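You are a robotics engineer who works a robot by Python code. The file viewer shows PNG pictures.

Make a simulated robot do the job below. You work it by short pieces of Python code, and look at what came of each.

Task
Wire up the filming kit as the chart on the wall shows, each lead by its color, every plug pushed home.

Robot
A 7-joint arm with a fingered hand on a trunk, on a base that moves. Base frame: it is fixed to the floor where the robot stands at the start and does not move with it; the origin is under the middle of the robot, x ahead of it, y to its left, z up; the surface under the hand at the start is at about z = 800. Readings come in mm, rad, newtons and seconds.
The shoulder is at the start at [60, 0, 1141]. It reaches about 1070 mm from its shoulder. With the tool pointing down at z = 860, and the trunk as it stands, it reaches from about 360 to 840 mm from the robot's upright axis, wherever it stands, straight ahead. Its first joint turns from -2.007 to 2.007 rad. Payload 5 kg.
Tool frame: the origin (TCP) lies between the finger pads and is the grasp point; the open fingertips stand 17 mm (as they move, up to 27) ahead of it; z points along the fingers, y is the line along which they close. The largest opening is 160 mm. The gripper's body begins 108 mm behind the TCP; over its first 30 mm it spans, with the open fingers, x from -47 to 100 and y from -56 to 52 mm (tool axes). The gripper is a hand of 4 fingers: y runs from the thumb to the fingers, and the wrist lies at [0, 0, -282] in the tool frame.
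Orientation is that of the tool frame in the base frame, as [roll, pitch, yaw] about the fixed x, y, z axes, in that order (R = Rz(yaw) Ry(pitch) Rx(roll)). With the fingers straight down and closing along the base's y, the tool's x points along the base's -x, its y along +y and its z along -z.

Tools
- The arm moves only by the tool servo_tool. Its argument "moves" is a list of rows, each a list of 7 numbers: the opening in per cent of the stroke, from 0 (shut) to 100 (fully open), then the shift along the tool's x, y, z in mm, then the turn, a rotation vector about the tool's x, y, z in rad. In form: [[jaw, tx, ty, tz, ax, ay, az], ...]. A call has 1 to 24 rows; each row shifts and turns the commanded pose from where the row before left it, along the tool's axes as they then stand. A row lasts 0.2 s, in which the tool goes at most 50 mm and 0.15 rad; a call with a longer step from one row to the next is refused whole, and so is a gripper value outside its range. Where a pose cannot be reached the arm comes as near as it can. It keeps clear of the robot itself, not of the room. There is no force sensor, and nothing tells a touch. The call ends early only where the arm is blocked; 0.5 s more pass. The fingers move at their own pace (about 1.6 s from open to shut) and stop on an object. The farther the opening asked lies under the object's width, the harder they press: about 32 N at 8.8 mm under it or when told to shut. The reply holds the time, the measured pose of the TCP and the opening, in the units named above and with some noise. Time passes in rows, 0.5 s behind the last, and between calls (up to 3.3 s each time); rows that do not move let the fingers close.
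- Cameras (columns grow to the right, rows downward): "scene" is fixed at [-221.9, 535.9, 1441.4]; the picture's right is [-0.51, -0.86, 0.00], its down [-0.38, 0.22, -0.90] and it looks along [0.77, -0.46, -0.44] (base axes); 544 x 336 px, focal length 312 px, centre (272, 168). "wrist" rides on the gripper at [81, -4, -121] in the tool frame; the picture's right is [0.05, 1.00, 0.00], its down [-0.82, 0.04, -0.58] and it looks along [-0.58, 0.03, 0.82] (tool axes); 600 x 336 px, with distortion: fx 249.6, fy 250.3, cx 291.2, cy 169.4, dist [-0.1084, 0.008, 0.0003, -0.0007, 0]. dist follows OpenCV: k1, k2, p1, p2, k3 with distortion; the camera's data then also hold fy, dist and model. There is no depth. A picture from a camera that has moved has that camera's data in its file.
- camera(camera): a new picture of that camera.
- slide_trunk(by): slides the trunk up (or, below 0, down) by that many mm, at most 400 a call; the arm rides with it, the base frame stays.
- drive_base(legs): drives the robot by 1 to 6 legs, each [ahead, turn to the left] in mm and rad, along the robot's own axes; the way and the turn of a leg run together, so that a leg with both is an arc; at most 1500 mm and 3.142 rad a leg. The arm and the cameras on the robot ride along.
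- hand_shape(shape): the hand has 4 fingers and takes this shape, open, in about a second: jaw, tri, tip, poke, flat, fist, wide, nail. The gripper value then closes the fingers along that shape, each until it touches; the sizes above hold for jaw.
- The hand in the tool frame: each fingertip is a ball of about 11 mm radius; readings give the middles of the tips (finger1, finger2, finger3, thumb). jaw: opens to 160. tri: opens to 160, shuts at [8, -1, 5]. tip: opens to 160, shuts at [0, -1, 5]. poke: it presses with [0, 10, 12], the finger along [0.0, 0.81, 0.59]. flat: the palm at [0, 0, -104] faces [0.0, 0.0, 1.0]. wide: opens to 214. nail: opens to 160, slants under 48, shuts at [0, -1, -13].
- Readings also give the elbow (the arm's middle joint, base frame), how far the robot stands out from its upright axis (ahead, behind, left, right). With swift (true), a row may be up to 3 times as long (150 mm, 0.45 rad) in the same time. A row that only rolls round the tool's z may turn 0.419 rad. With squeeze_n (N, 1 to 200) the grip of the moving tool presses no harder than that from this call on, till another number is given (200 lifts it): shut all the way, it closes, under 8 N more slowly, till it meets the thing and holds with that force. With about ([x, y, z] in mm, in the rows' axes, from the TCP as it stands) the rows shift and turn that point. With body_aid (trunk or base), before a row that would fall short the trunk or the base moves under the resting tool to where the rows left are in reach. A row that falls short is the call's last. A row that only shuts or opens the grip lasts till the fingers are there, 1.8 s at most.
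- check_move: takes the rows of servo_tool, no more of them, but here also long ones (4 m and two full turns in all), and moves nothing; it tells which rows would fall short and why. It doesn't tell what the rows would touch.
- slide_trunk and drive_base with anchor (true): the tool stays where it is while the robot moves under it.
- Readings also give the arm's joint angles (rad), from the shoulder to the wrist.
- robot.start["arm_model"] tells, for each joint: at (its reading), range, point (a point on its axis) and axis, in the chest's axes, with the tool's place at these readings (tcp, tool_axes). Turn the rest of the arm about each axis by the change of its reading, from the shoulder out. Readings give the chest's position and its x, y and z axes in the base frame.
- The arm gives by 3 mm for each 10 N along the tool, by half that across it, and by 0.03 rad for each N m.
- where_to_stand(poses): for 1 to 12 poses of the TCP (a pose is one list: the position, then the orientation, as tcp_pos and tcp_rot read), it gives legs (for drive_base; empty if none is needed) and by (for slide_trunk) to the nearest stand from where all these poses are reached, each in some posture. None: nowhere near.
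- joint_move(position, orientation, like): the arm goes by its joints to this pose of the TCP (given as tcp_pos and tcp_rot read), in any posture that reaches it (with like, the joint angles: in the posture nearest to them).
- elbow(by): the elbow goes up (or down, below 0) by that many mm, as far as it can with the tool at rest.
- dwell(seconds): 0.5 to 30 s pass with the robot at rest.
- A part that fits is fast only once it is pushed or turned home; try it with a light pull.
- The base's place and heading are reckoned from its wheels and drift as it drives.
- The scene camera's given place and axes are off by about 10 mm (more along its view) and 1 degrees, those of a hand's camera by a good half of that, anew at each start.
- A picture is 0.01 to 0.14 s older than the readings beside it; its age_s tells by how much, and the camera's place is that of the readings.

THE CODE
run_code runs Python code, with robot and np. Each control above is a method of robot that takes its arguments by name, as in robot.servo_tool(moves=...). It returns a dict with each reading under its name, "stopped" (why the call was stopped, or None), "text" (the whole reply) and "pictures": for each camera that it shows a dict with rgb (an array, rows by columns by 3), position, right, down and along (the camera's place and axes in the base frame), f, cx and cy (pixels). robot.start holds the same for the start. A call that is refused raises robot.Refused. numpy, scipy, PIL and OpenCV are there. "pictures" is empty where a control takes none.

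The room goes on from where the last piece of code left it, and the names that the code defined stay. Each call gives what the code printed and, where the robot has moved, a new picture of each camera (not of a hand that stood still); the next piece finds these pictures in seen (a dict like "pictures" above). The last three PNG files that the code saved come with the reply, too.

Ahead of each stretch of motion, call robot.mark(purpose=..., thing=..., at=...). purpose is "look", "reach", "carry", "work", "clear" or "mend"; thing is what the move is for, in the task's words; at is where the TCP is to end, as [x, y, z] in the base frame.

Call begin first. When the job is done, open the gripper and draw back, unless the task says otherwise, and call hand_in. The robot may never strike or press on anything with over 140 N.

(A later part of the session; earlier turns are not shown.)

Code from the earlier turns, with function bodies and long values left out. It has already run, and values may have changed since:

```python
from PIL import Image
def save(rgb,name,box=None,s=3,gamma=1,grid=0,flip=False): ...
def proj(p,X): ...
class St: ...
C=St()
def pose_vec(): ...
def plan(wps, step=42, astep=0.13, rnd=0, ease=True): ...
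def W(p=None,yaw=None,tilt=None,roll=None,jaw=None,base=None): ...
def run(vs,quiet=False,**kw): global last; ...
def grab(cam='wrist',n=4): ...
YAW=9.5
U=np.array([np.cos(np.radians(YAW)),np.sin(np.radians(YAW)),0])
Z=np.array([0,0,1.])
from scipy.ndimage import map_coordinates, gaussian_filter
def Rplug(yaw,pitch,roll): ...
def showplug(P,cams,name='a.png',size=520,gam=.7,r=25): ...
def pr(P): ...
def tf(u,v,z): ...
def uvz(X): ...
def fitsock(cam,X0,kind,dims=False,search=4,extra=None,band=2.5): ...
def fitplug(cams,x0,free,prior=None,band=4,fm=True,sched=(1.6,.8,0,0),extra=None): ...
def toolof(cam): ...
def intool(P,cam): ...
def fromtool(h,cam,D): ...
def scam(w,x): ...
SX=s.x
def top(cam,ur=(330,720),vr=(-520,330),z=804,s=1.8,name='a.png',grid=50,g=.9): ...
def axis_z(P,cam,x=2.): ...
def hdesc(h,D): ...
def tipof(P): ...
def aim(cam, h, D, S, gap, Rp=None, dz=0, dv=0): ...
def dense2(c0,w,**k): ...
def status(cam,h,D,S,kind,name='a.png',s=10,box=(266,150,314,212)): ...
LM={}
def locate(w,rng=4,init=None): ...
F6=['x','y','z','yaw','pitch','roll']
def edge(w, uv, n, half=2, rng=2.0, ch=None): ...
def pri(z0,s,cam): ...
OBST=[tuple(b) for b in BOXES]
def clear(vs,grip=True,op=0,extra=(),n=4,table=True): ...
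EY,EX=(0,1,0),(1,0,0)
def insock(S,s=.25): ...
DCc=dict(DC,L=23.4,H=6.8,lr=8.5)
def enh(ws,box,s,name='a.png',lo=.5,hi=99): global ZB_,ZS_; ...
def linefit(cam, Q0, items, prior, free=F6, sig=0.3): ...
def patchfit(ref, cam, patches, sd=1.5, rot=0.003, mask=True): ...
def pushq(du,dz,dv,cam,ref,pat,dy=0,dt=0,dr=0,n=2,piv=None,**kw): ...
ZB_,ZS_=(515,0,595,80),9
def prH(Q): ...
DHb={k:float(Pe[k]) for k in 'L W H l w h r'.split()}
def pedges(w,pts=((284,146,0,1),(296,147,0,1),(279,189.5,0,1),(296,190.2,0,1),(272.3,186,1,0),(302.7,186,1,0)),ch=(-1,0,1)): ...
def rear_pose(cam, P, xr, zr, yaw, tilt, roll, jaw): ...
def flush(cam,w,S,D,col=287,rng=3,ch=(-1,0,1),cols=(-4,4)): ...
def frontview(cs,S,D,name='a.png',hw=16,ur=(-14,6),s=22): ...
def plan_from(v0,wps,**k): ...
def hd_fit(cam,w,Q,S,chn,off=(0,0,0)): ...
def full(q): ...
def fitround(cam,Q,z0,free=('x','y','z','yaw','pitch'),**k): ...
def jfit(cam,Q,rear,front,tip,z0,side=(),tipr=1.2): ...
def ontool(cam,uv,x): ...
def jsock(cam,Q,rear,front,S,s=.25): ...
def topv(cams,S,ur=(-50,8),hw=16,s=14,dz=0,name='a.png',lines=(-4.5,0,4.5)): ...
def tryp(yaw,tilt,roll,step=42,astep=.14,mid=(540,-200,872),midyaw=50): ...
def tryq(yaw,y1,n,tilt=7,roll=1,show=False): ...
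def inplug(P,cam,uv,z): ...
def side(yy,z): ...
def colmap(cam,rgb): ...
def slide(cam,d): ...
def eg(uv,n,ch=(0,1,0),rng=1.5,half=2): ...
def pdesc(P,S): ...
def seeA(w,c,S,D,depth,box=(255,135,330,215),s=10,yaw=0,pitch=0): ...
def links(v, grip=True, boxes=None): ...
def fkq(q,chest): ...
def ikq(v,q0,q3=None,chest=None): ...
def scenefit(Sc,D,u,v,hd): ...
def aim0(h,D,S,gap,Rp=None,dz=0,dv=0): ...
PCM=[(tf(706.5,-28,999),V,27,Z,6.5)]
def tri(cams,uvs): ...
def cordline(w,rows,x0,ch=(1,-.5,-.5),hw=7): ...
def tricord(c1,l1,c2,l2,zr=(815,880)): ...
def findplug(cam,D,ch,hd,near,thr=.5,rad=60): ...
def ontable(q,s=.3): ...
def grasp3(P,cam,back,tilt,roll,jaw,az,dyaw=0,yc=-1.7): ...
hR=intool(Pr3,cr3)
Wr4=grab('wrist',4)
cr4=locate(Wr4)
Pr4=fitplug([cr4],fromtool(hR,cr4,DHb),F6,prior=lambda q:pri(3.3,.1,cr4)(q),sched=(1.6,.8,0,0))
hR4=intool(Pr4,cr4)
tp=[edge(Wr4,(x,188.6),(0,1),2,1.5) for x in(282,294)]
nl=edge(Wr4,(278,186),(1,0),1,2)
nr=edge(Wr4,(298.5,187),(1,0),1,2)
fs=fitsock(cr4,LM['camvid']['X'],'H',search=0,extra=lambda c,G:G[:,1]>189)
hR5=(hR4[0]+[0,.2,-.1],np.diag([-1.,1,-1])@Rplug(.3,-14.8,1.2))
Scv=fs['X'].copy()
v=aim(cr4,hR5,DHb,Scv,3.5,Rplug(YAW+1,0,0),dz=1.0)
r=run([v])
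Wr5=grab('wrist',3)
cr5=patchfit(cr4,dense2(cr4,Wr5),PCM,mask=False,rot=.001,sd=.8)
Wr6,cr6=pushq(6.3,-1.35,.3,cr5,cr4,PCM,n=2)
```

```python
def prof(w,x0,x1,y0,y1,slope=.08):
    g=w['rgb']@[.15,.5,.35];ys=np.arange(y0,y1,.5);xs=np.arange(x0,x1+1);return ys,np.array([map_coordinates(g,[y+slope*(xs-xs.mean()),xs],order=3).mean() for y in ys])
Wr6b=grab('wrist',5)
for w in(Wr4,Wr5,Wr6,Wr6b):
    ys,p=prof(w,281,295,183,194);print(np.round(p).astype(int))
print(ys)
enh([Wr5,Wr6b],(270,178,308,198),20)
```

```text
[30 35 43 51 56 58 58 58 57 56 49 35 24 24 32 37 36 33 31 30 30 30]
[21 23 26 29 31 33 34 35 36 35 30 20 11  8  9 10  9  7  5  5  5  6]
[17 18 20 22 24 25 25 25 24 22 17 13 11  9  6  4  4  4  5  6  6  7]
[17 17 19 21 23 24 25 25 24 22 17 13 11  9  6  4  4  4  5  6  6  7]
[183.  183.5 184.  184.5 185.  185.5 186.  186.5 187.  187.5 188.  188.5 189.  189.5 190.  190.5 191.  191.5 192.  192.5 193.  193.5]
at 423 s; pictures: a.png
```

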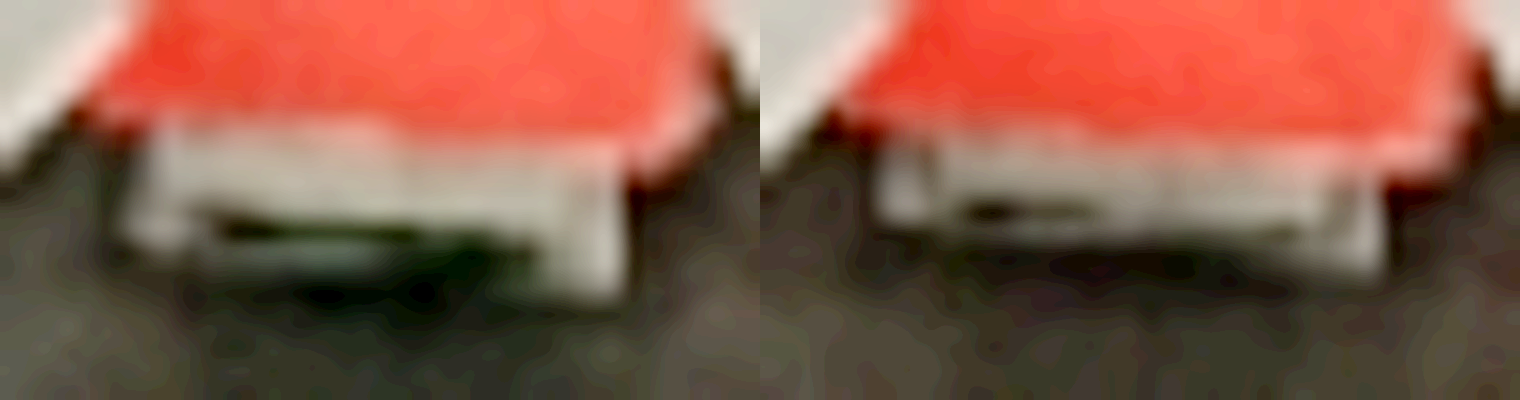

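```python
Wr7,cr7=pushq(7,0.1,.3,cr6,cr4,PCM,n=3,squeeze_n=200)
status(cr7,hR5,DHb,Scv,'H',box=(262,138,322,212));print(links(np.r_[toolof(cr7)[0],pose_vec()[3:]]))
```

```text
q 0.50 dev [-1.23 -0.1  -0.55] drot [-0.7   1.55  0.15] w 8.2 [[30.0, 94.4, 4.4], [-0.5, 15.3, -10.5], [-30.6, 95.6, 4.6], [-0.2, -20.0, -12.2]]
patch [0.91] [0.07 0.01 0.01]
pivot moved [ 5.83  0.21 -0.48] f3 (array([709.4,  43.1, 987.5]), np.float64(-13.8)) off [-4.36  0.8   1.1 ] rep [-5.2  0.7  0.1]
tip - socket (u,v,z) [ 6.17  0.23 -0.82] yaw 1.2 pitch -0.3 roll -0.2
[(-1.1, 'f3', 4), (-0.8, 'f3k1', 4)]
at 424 s; pictures: scene, wrist, a.png
```

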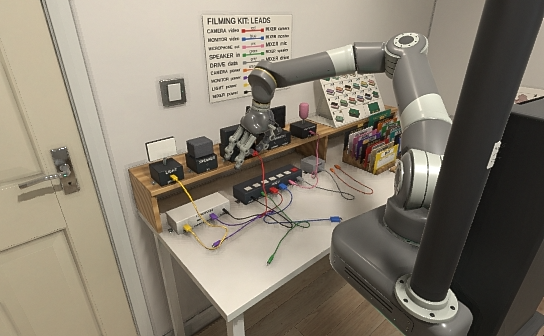

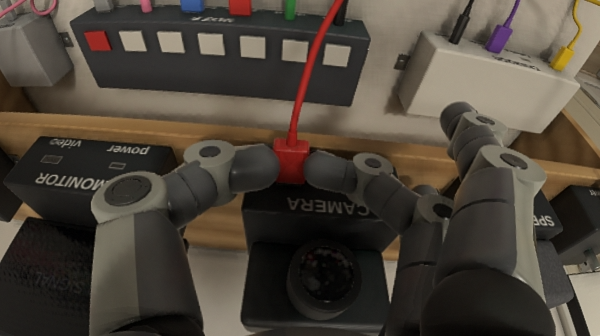

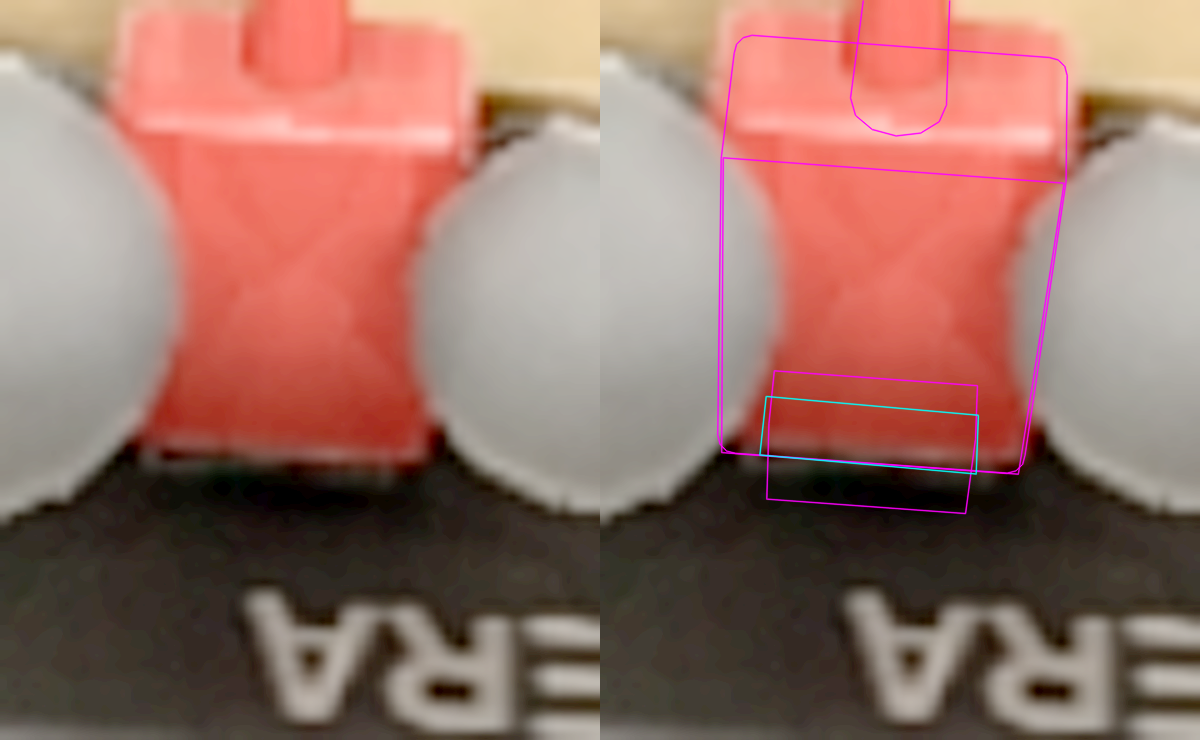

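```python
Q=fromtool(hR5,cr7,DHb);Q['x'],Q['y'],Q['z']=Q['pos']-U*2.3;Q['pos'],Q['R']=pr(Q)
Pi=hd_fit(cr7,Wr7,Q,Scv,[1,-.5,-.5]);rear=Pi['pos']-28.5*Pi['R'][:,0];print(uvz(rear),uvz(toolof(cr7)[0]))
off=np.array([-.5,.9,1.5])
a=W(C.p-U*3.9,jaw=6);b=W(a[:3],jaw=15)
tg=tf(*(uvz(rear)*[1,1,0]+[-9.5,1.7,981.2]-off*[0,1,1]))
c_=W(tg+Z*4.5,YAW+1,20,0,15);d_=W(tg,YAW+1,22,0,3);print(uvz(tg))
r=run([a,b,c_,d_,d_]);print(r['gripper_width'],r['fingertips'])
Wr8=grab('wrist',5);cr8=patchfit(cr4,dense2(cr7,Wr8),PCM,mask=False,rot=.001,sd=.8);print(cr8['ncc'],uvz(toolof(cr8)[0]))
seeA(Wr8,cr8,Scv,DHb,(tipof(Pi)-Scv)@U)
```

```text
[array([278.7, 181.8]), array([280.5, 138.2]), array([298.8, 183.5]), array([303.6, 140.1]), array([275.8, 176.5]), array([304.5, 178.8]), array([275.8, 166.2]), array([304. , 168.6])]
tip-S [7.02 0.71 0.48] yaw 1.5 pitch 10.8 roll 0.2 [ 2.5 -1.4  1.9 -2.3  6.1 -2.   5.5 -7.9  2.1 -3.4  0.1] {'x': 0.48, 'y': 0.2, 'z': 0.2, 'yaw': 0.79, 'pitch': 2.11, 'roll': 1.15}
[677.18 -54.17 977.07] [680.18 -52.98 986.4 ]
[667.68 -53.37 979.7 ]
t 426.3 tcp [667.7, 57.1, 979.4] err [ 0.36 -0.46 -0.3 ] roterr(mrad) [ 2. -1.  2.] w 8.5 stop None
8.5 [[29.9, 121.0, -10.9], [0.1, 12.8, -12.0], [-29.7, 121.9, -12.3], [0.1, -16.8, -14.1]]
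[0.98] [667.39 -53.59 979.76]
at 426 s; pictures: scene, wrist, a.png
```

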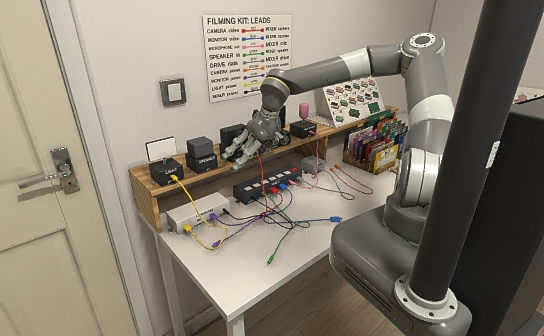

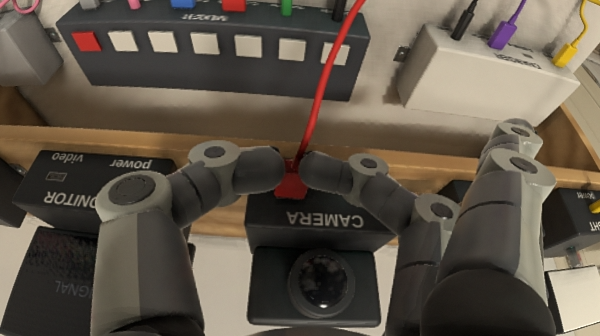

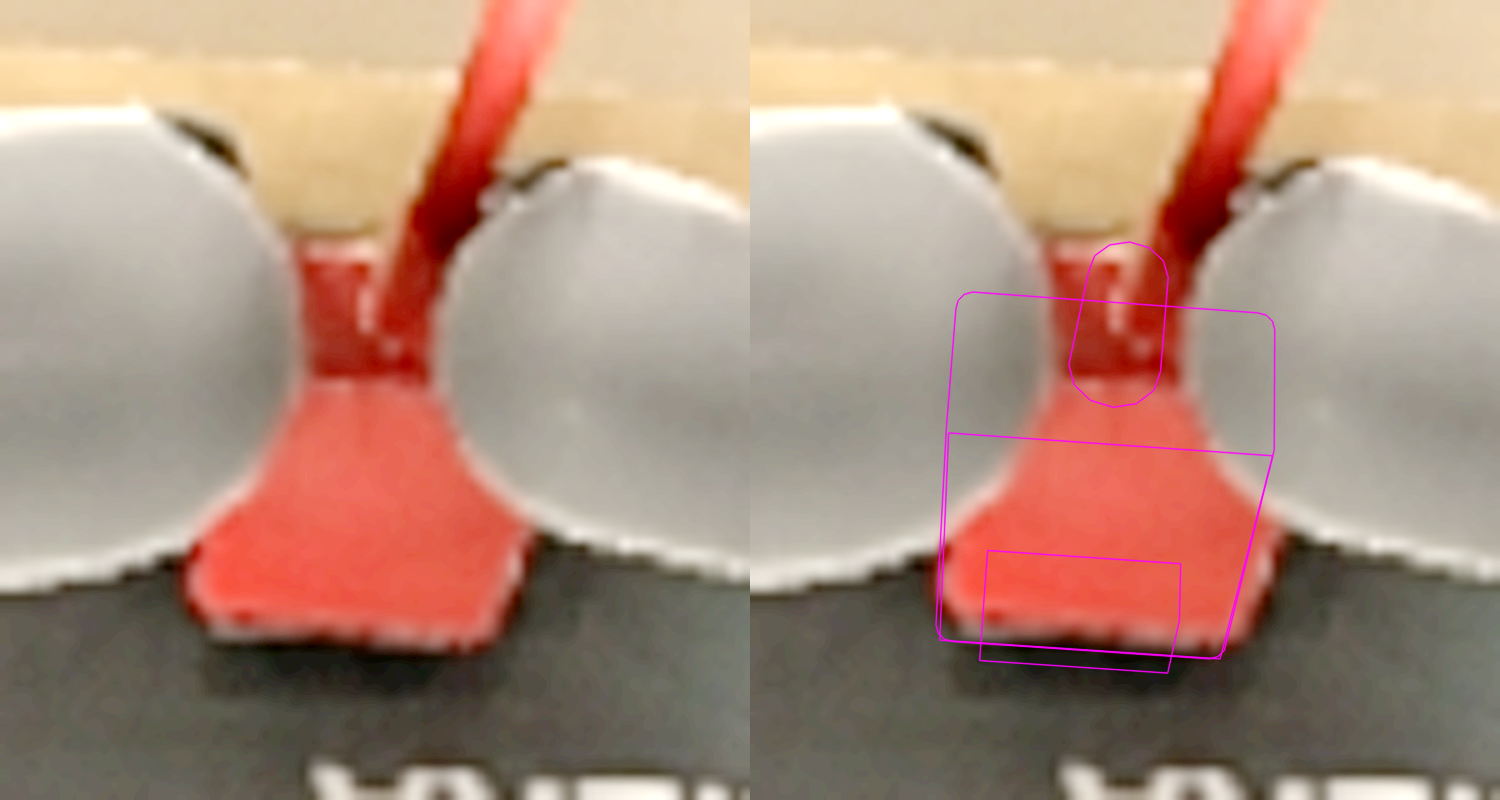

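```python
Wr8=grab('wrist',5);cr8=patchfit(cr4,dense2(cr8,Wr8),PCM,mask=False,rot=.001,sd=.8)
def px(x,y,box=None,s=None):
    box=ZB_ if box is None else box;s=ZS_ if s is None else s;return (box[0]+x/s-.5,box[1]+y/s-.5)
def tailfit(c,w,D,S,pts_,ch,depth=4):
    L_,W_,H_=D['L'],D['W'],D['H'];e=.35;it=[]
    for k,p,t,n in(('rb',(-L_+e,0,-H_/2+e),EY,(0,1)),('rt',(-L_+e,0,H_/2-e),EY,(0,1)),('ft',(-e,0,H_/2-e),EY,(0,1)),('l',(-3,-W_/2+.15,H_/2-.6),EX,(1,0)),('r',(-3,W_/2-.15,H_/2-.6),EX,(1,0))):
        for uv in pts_.get(k,[]): it.append((p,t,edge(w,uv,n,1,1.,ch) if k!='rt' else np.array(uv)))
    for uv in pts_.get('relief',[]): it.append(((-L_,0,0),(0,0,1),np.array(uv)))
    p0=S-U*(D['l']-depth);P=linefit(c,dict(D,x=p0[0],y=p0[1],z=p0[2],yaw=YAW,pitch=2,roll=0),it,insock(S,.25));pdesc(P,S);print(P['res'],P['sd']);return P
bx=(255,135,330,215)
Pi=tailfit(cr8,Wr8,DHb,Scv,dict(rb=[px(325,243,bx,10)],rt=[px(330,380,bx,10),px(400,386,bx,10)],ft=[px(240,618,bx,10),px(460,635,bx,10)],l=[px(195,570,bx,10)],r=[px(515,570,bx,10)],relief=[px(392,335,bx,10)]),[1,-.5,-.5])
showplug(Pi,[cr8],'a.png',700,r=26);print(uvz(toolof(cr8)[0]))
```

```text
front [-4.14  0.45 -0.16] tip [4.33 0.13 0.5 ] rear [673.96 -52.35 981.19] yaw -2.2 pitch 4.4 roll 0.3
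[-0.8  0.3  0.6  0.3 -0.1 -1.2  3.1 -0.8  1.2  0.6  0.2] {'x': 0.55, 'y': 0.18, 'z': 0.22, 'yaw': 0.5, 'pitch': 0.57, 'roll': 0.99}
[667.39 -53.59 979.76]
at 426 s; pictures: a.png
```

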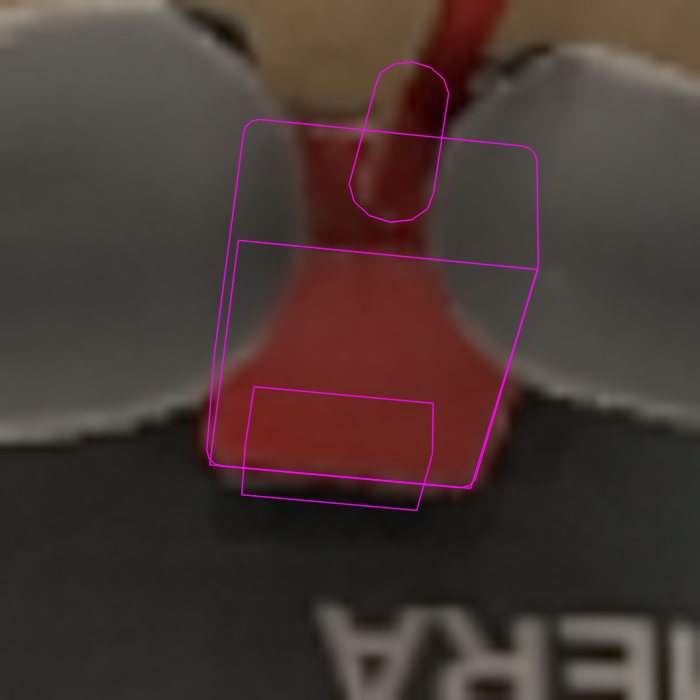

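```python
p0=C.p.copy()
vs=[W(p0+tf(*d)) for d in((.3,2.2,-1.2),(3.5,2.2,-1.0),(5.5,1.2,.9),(8,.9,1.3),(10.5,.9,1.3))]
r=run(vs);print(r['gripper_width'],r['fingertips'])
Wr9=grab('wrist',6);cr9=patchfit(cr4,dense2(cr8,Wr9),PCM,mask=False,rot=.001,sd=.8);print(cr9['ncc'],uvz(toolof(cr9)[0]),uvz(C.p))
seeA(Wr9,cr9,Scv,DHb,8.5);flush(cr9,Wr9,Scv,DHb,ch=(1,-.5,-.5))
```

```text
t 427.9 tcp [671.4, 60.6, 980.8] err [-6.14  0.42 -0.2 ] roterr(mrad) [ 2.  5. -1.] w 6.6 stop None
6.6 [[30.3, 101.4, 0.8], [-0.3, 11.9, -13.3], [-29.6, 106.1, -1.1], [0.2, -17.8, -13.6]]
[0.97] [670.95 -51.88 980.82] [678.18 -52.47 981.  ]
body to face [2.17, 1.59]
at 428 s; pictures: scene, wrist, a.png
```

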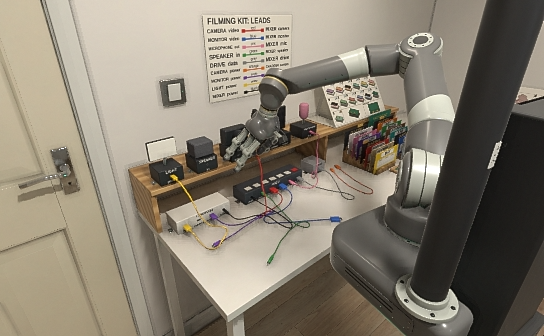

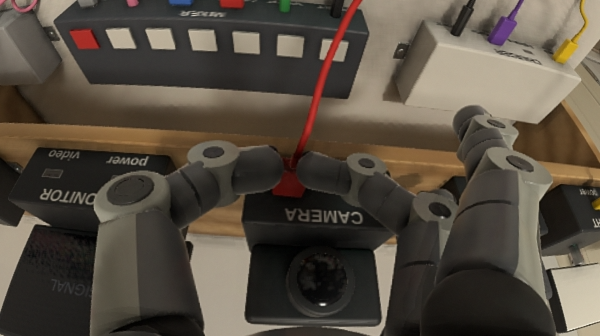

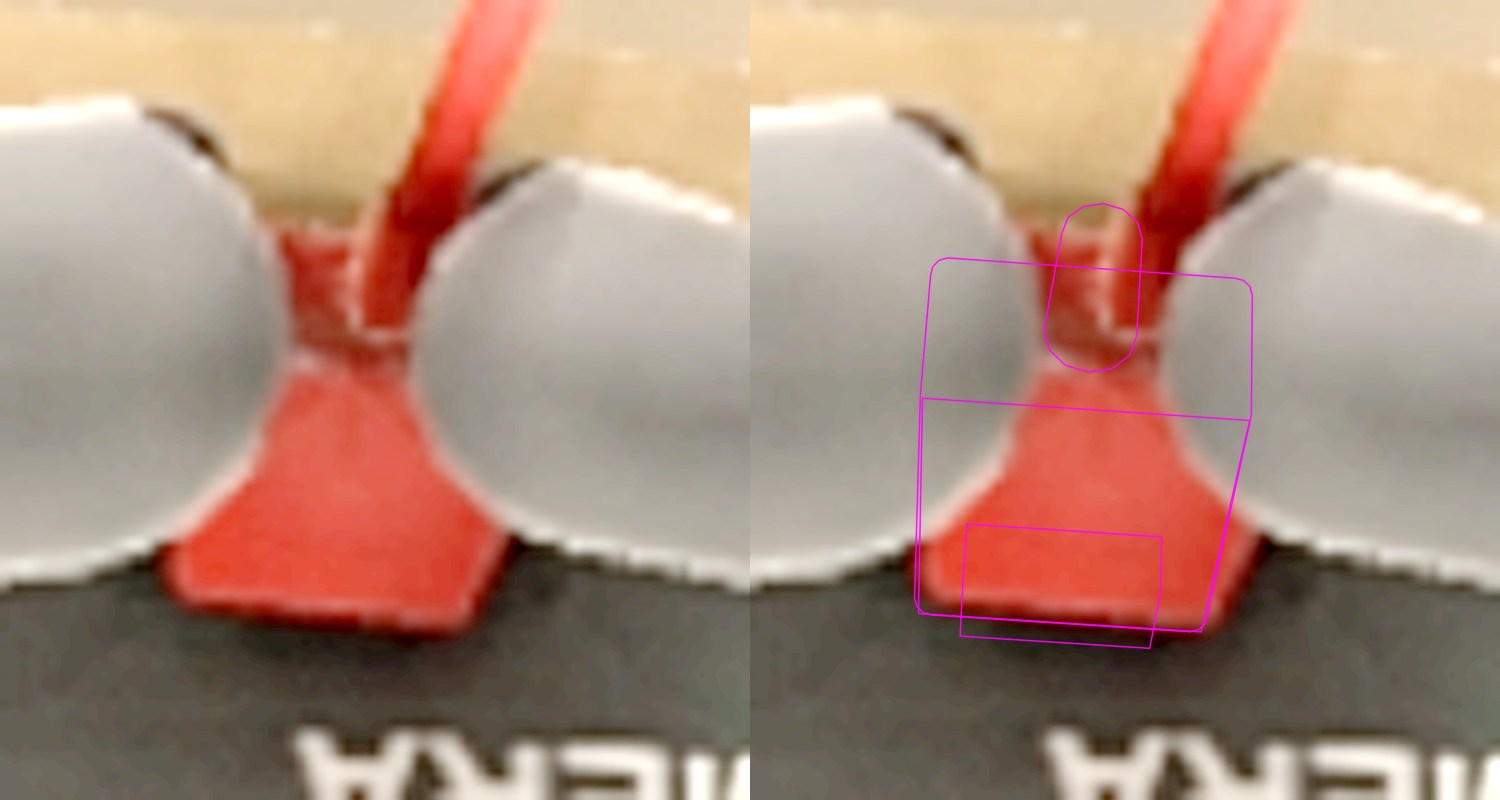

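```python
p0=C.p.copy()
vs=[W(p0+tf(*d)) for d in((-2.5,-1.2,1.2),(-2,-2.6,2.4),(1,-2.6,2.4))]
r=run(vs);print(r['gripper_width'],r['fingertips'])
Wr10=grab('wrist',6);cr10=patchfit(cr4,dense2(cr9,Wr10),PCM,mask=False,rot=.001,sd=.8);print(cr10['ncc'],uvz(toolof(cr10)[0]),uvz(C.p))
seeA(Wr10,cr10,Scv,DHb,8.5);flush(cr10,Wr10,Scv,DHb,ch=(1,-.5,-.5))
```

```text
t 429.1 tcp [672.7, 58.0, 983.1] err [-6.26  0.22 -0.3 ] roterr(mrad) [2. 4. 4.] w 6.7 stop None
6.7 [[30.4, 96.4, 3.9], [-0.3, 11.9, -13.3], [-29.7, 97.4, 3.3], [0.2, -17.8, -13.6]]
[0.95] [671.53 -54.01 983.21] [679.18 -55.07 983.4 ]
body to face [-0.34, -0.05]
at 429 s; pictures: scene, wrist, a.png
```

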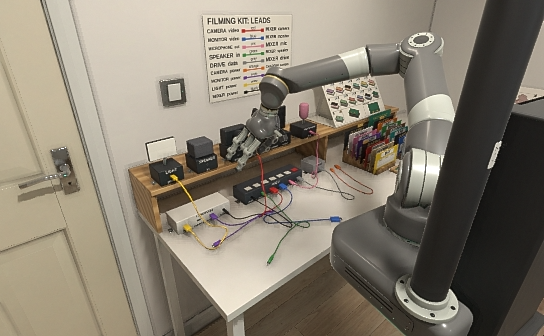

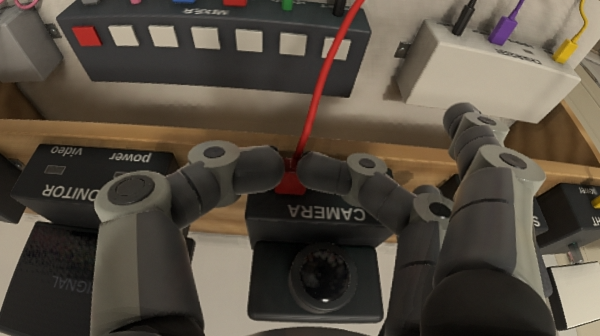

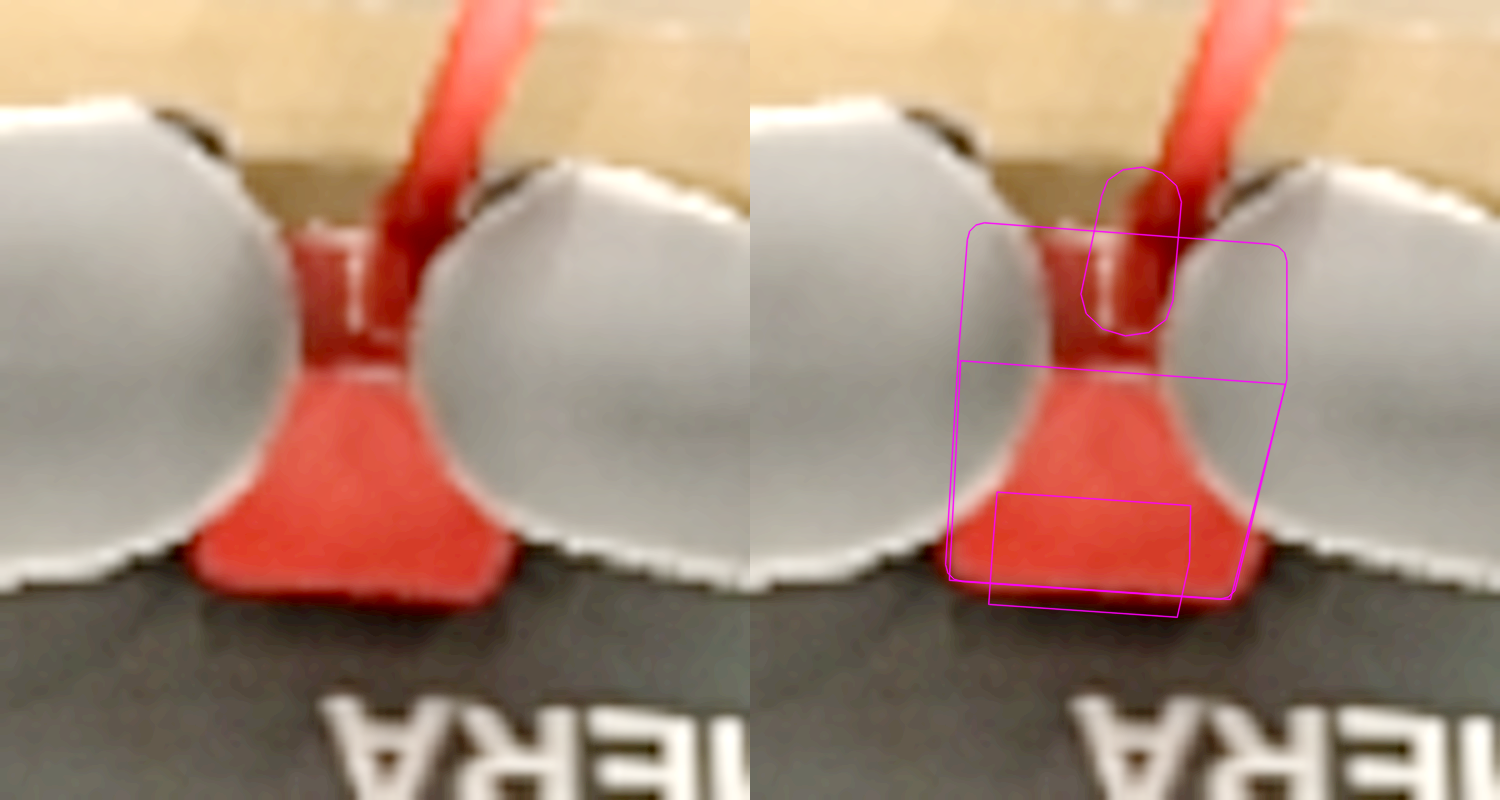

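```python
OBST.append((668,706.7,-64,-43.7,977.8,989))
Se=scam(grab('scene',8),SX);top(Se,ur=(330,730),vr=(-260,290),s=2.4,name='t.png');save(Se['rgb'],'a.png',(170,140,350,275),7,.7);
```

```text
at 429 s; pictures: t.png, a.png
```

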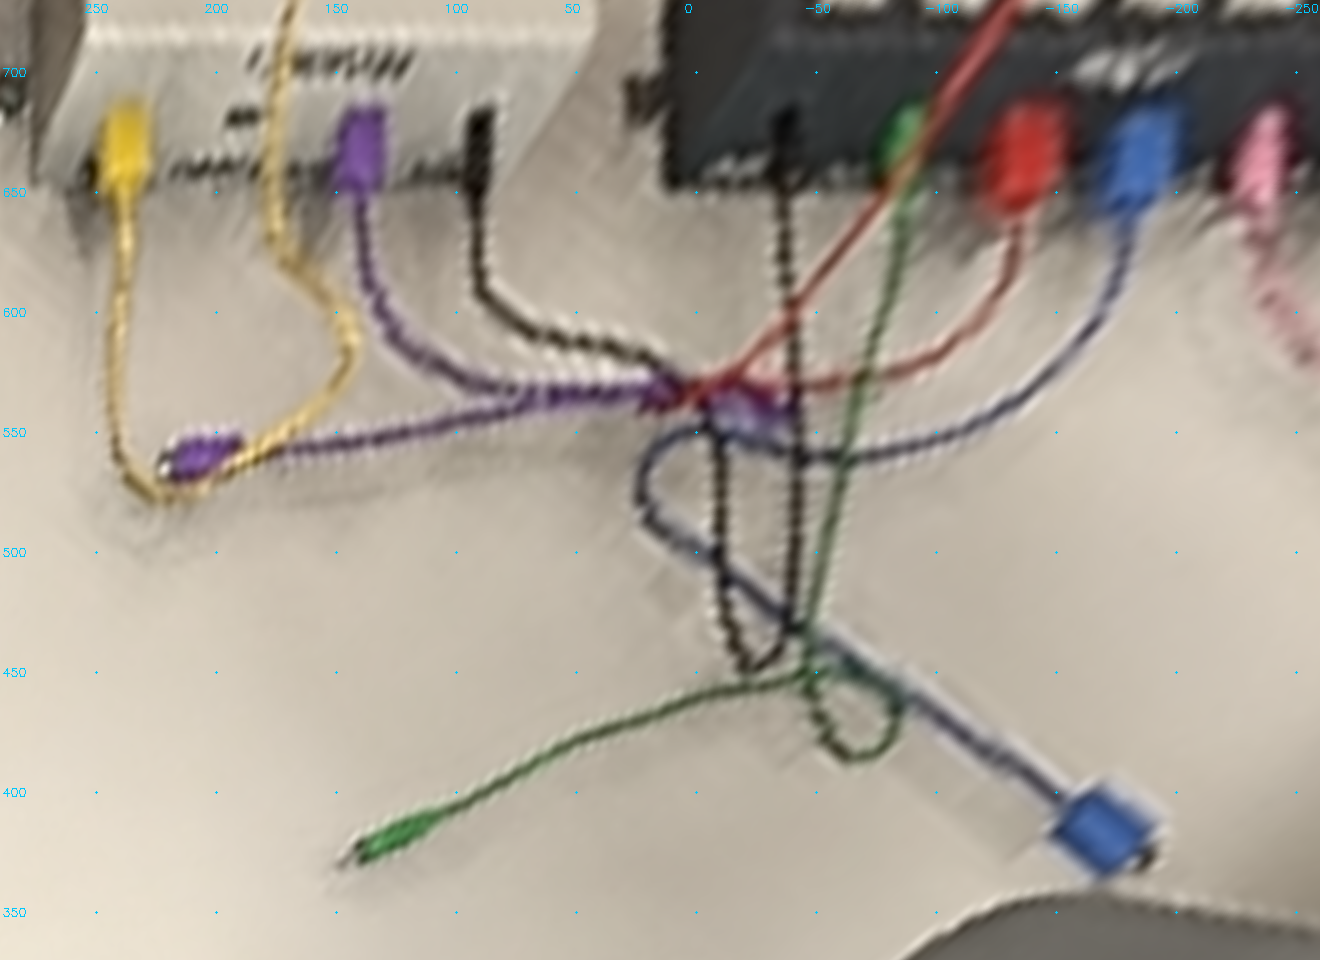

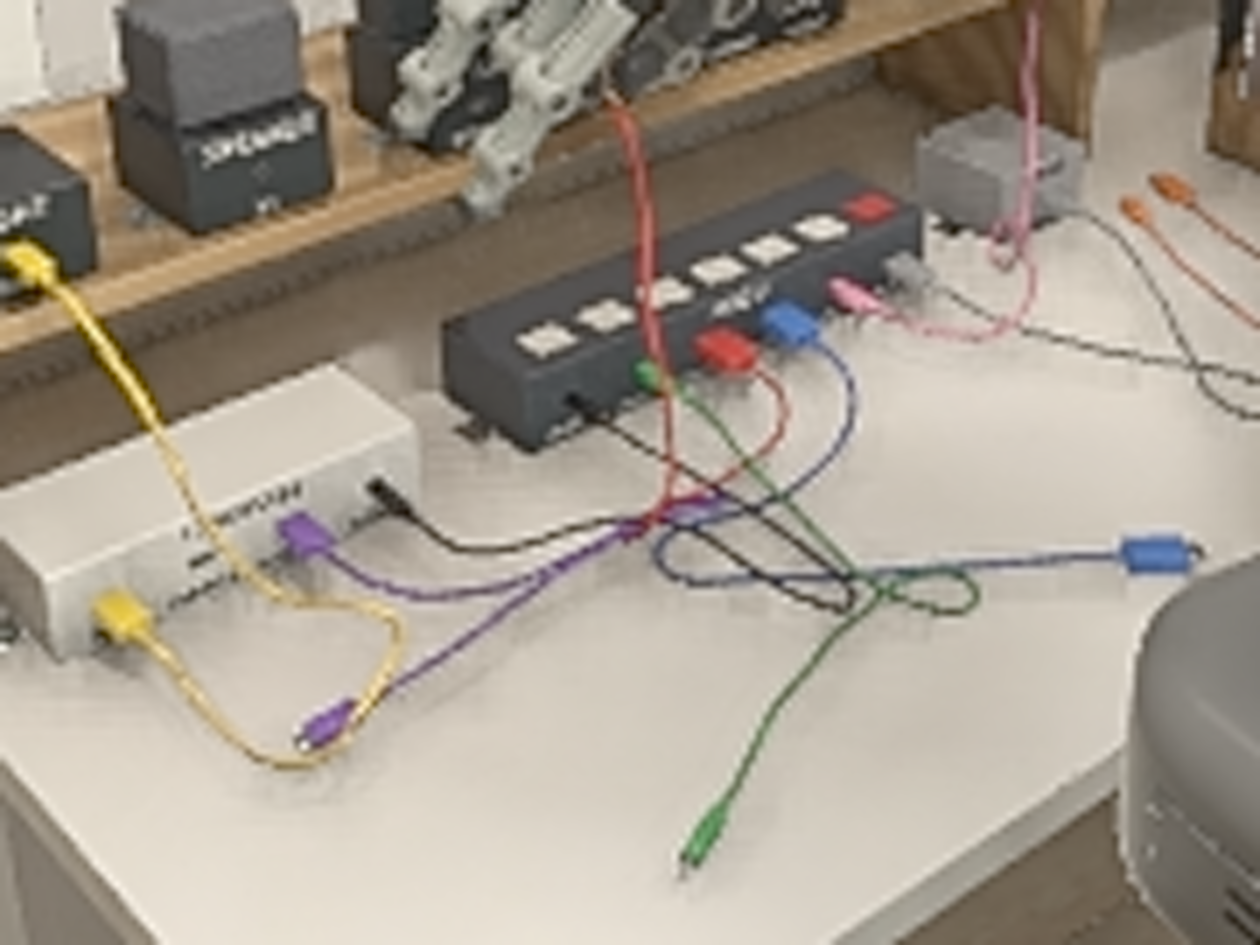

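```python
robot.mark(purpose='clear',thing='red plug in CAMERA video',at=list(tf(620,-48,1000).round()))
a=W(tf(669,-54.5,983),jaw=8);b=W(tf(655,-53,992),jaw=11)
run([a,b],quiet=True);Wv2=grab('wrist',4)
robot.mark(purpose='reach',thing='purple plug (free end)',at=list(tf(541,197,804).round()))
vs=plan([W(tf(610,-45,1000),YAW+4,20,0,10),W(tf(530,-5,915),YAW+28,16,2,10)],rnd=25);clear(vs,grip=False,op=1);r=run(vs)
Wt1=grab('wrist',10);ct1=locate(Wt1);print(ct1['n'])
c=proj(ct1,tf(562,0,810));print(c);save(Wt1['rgb'],'a.png',(c[0]-85,c[1]-55,c[0]+85,c[1]+55),8,.7)
cv2_=patchfit(cr4,dense2(cr10,Wv2),PCM,mask=False,rot=.001,sd=.8);seeA(Wv2,cv2_,Scv,DHb,8.5);Image.open('a.png').save('b.png');flush(cv2_,Wv2,Scv,DHb,ch=(1,-.5,-.5))
save(Wt1['rgb'],'a.png',(c[0]-85,c[1]-55,c[0]+85,c[1]+55),8,.7);
```

```text
clearance: []
t 431.9 tcp [522.8, 83.2, 914.0] err [-0.76  0.66 -1.  ] roterr(mrad) [-1. -2. -0.] w 15.7 stop None
11
[279.91  97.33]
body to face [-0.05, 0.36]
at 432 s; pictures: scene, wrist, b.png, a.png
```

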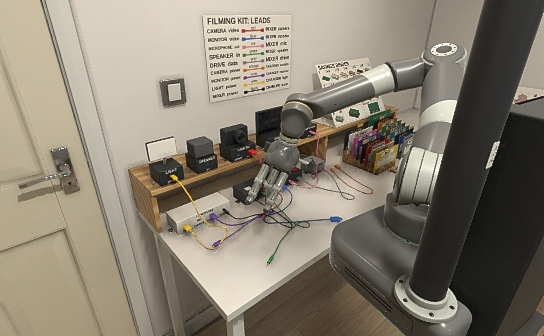

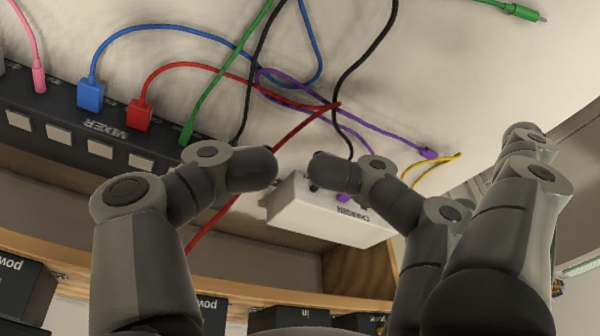

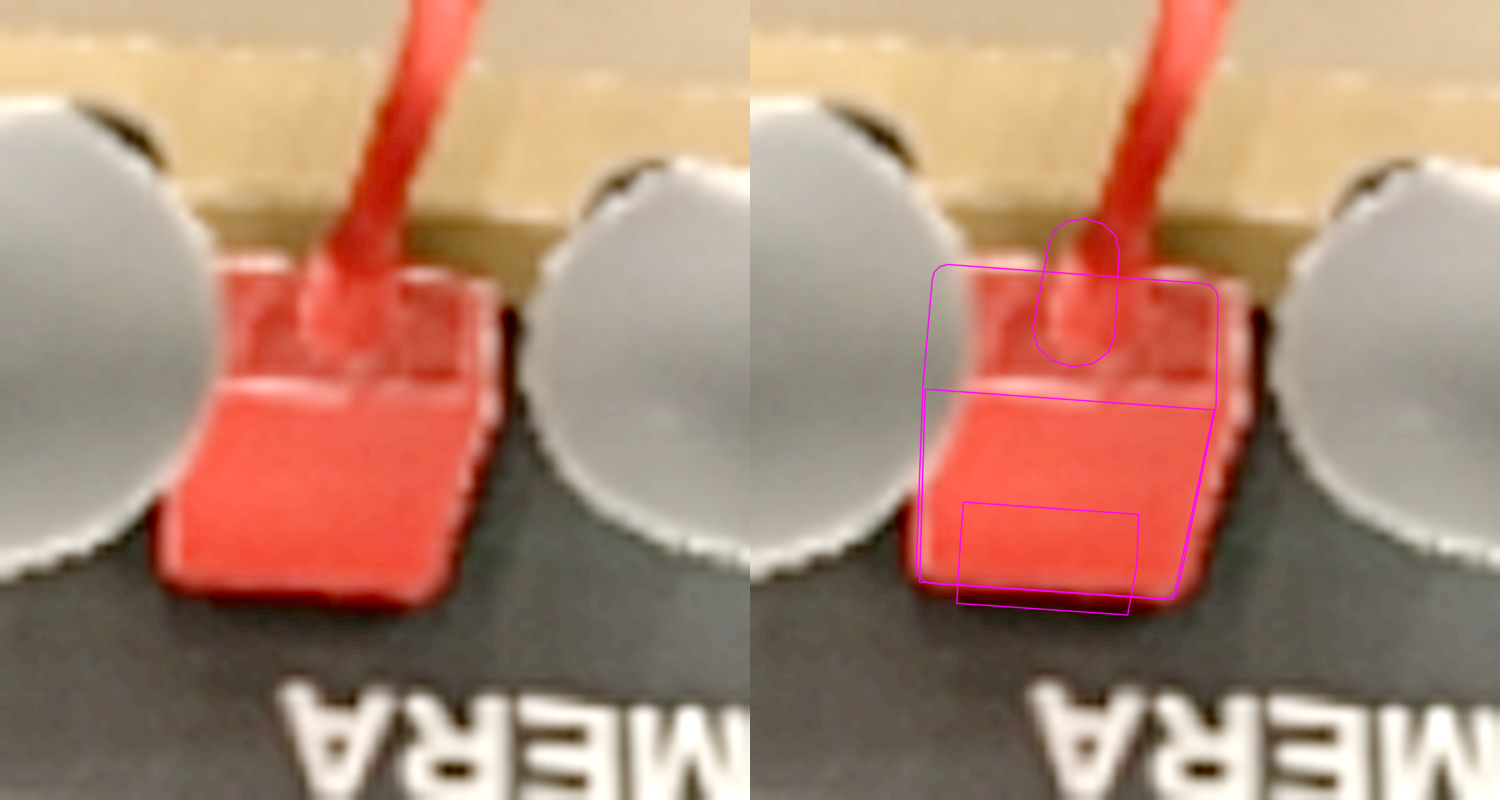

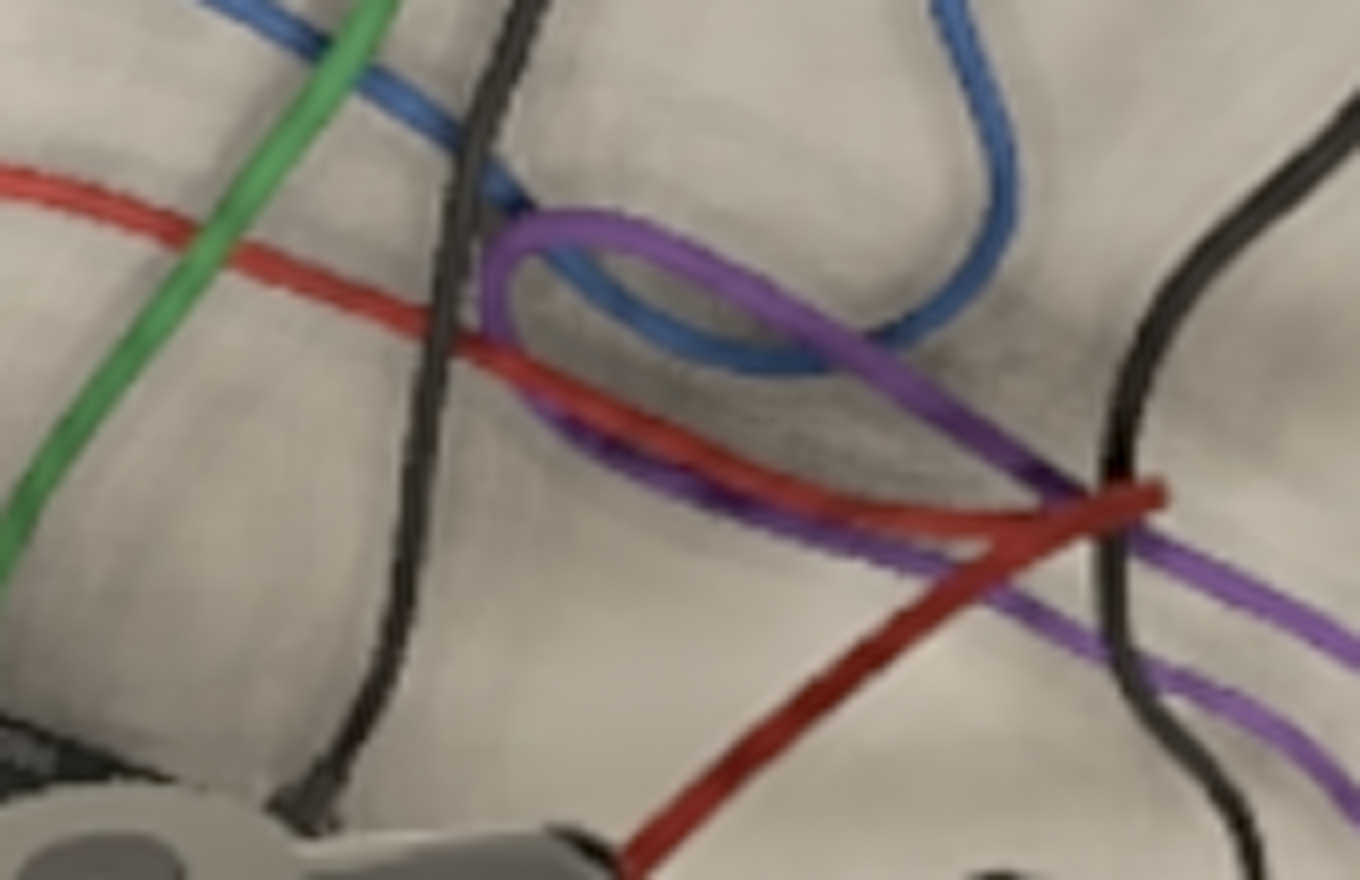

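```python
Se=scam(grab('scene',10),SX)
Pp=scenefit(Se,DCc,540,205,100)
Pp2=fitplug([ct1],Pp,['x','y','yaw'],sched=(1.6,.8,0,0));print(uvz(Pp2['pos']),Pp2['yaw']-YAW);showplug(Pp2,[ct1,Se],'a.png',500,r=45)
save(Se['rgb'],'b.png',(165,170,245,260),11,.7,grid=10)
save(Wt1['rgb'],'c.png',(385,130,485,210),10,.7,grid=10);print(DCc)
```

```text
centre [535.52 213.04 803.6 ] heading 109.3 {'x': 0.49, 'y': 0.42, 'yaw': 1.61}
[533.46 225.   803.6 ] 98.85602984541212
{'L': 23.4, 'W': 12.2, 'H': 6.8, 'l': 6.2, 'w': 8.4, 'h': 2.5, 'r': 1.2, 'lr': 8.5}
at 432 s; pictures: a.png, b.png, c.png
```

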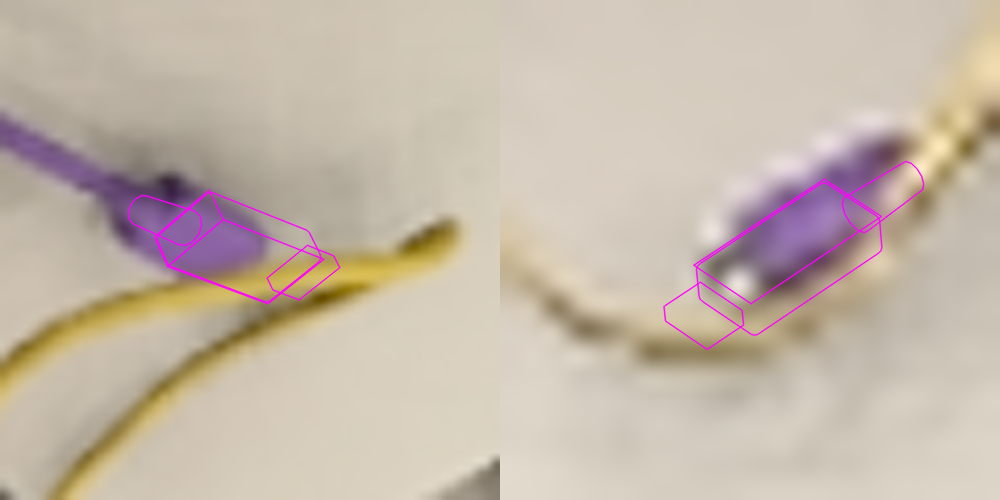

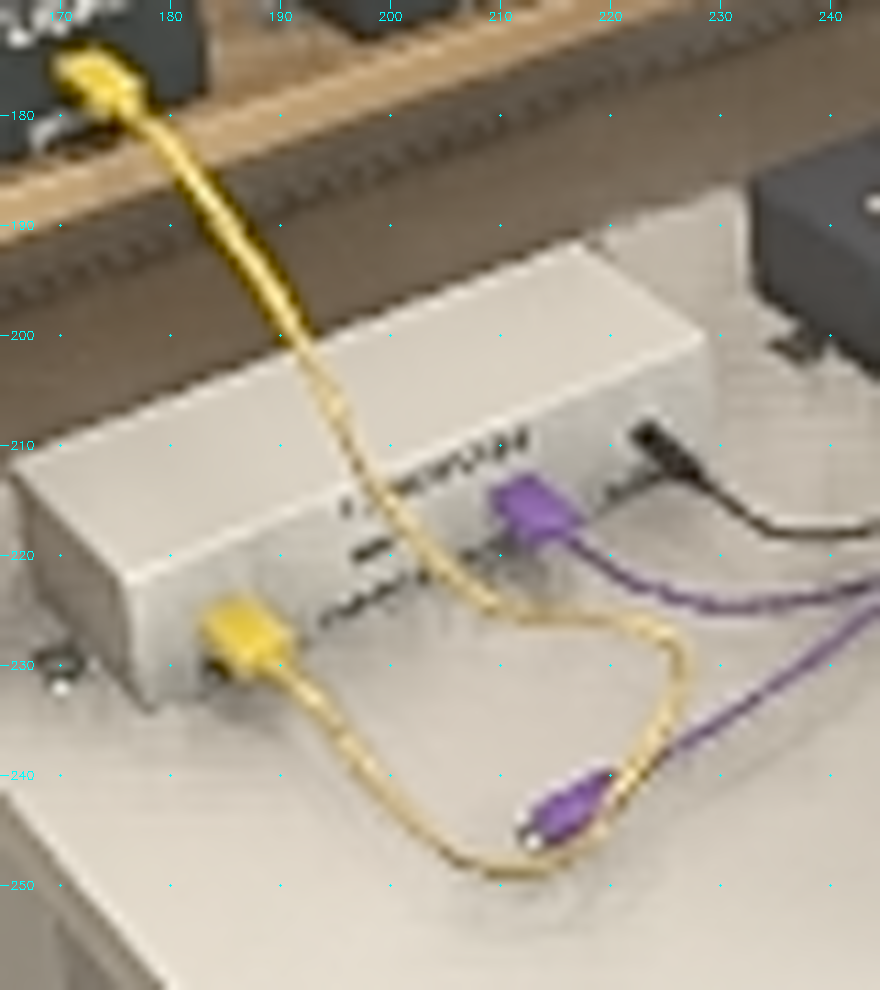

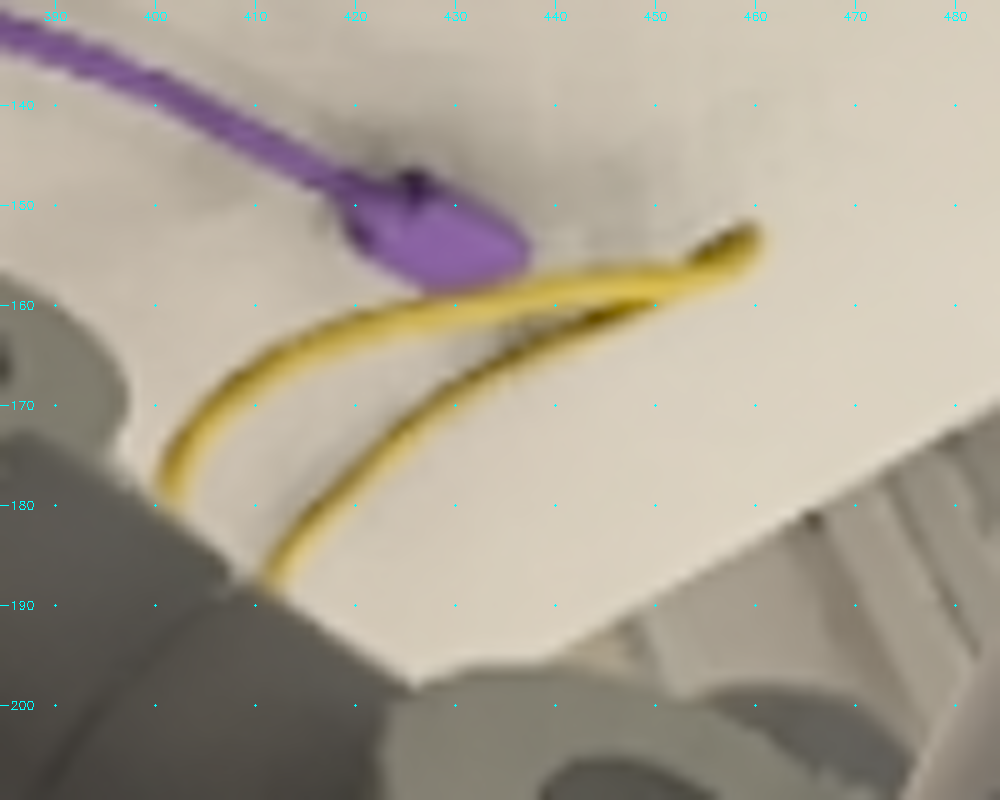

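```python
ys_=np.array([(205,246.5),(208,248.3),(211,249),(214,248.8),(217,247),(220,243.5),(222.5,239.5),(225,235.5),(226.5,231.5),(226,228),(222,226.3),(218,225.8),(214,225.6),(210,224.8),(207,222.5),(204,219.5),(198,212),(194,205)],float)
yw_=np.array([(455,156),(459.5,153),(457,157),(450,157.5),(443,158),(435,159.3),(427,160.7),(420,162.3),(413,165),(408,168.5),(404,173),(401.5,179)],float)
print(np.round(tricord(ct1,yw_,Se,ys_,zr=(800,900)),1))
Pp3=fitplug([ct1,Se],dict(Pp2,x=Pp2['x']+2,y=Pp2['y']-10,z=806,pitch=-10),F6,fm=False,prior=lambda q:ontable(q,.5),sched=(1.6,.8,0,0),band=2.5);pdesc(Pp3,np.zeros(3));showplug(Pp3,[ct1,Se],'a.png',500,r=45)
```

```text
[[517.9 230.9 809.8   0. ]
 [509.  221.6 816.    0.5]
 [509.9 206.9 828.8   0. ]
 [524.9 233.1 806.    0. ]
 [533.1 233.  800.8   0. ]
 [525.3 181.8 832.5   0.1]
 [531.4 174.3 833.5   0.1]
 [537.6 169.5 833.5   0. ]
 [544.8 165.7 834.    0. ]
 [551.7 164.9 834.8   0.1]
 [559.8 167.7 834.8   0.1]
 [568.9 174.2 835.2   0. ]]
front [536.4  213.85 805.  ] tip [536.4  220.05 804.95] rear [536.43 190.45 805.19] yaw 90.1 pitch -0.5 roll 8.4
at 432 s; pictures: a.png
```

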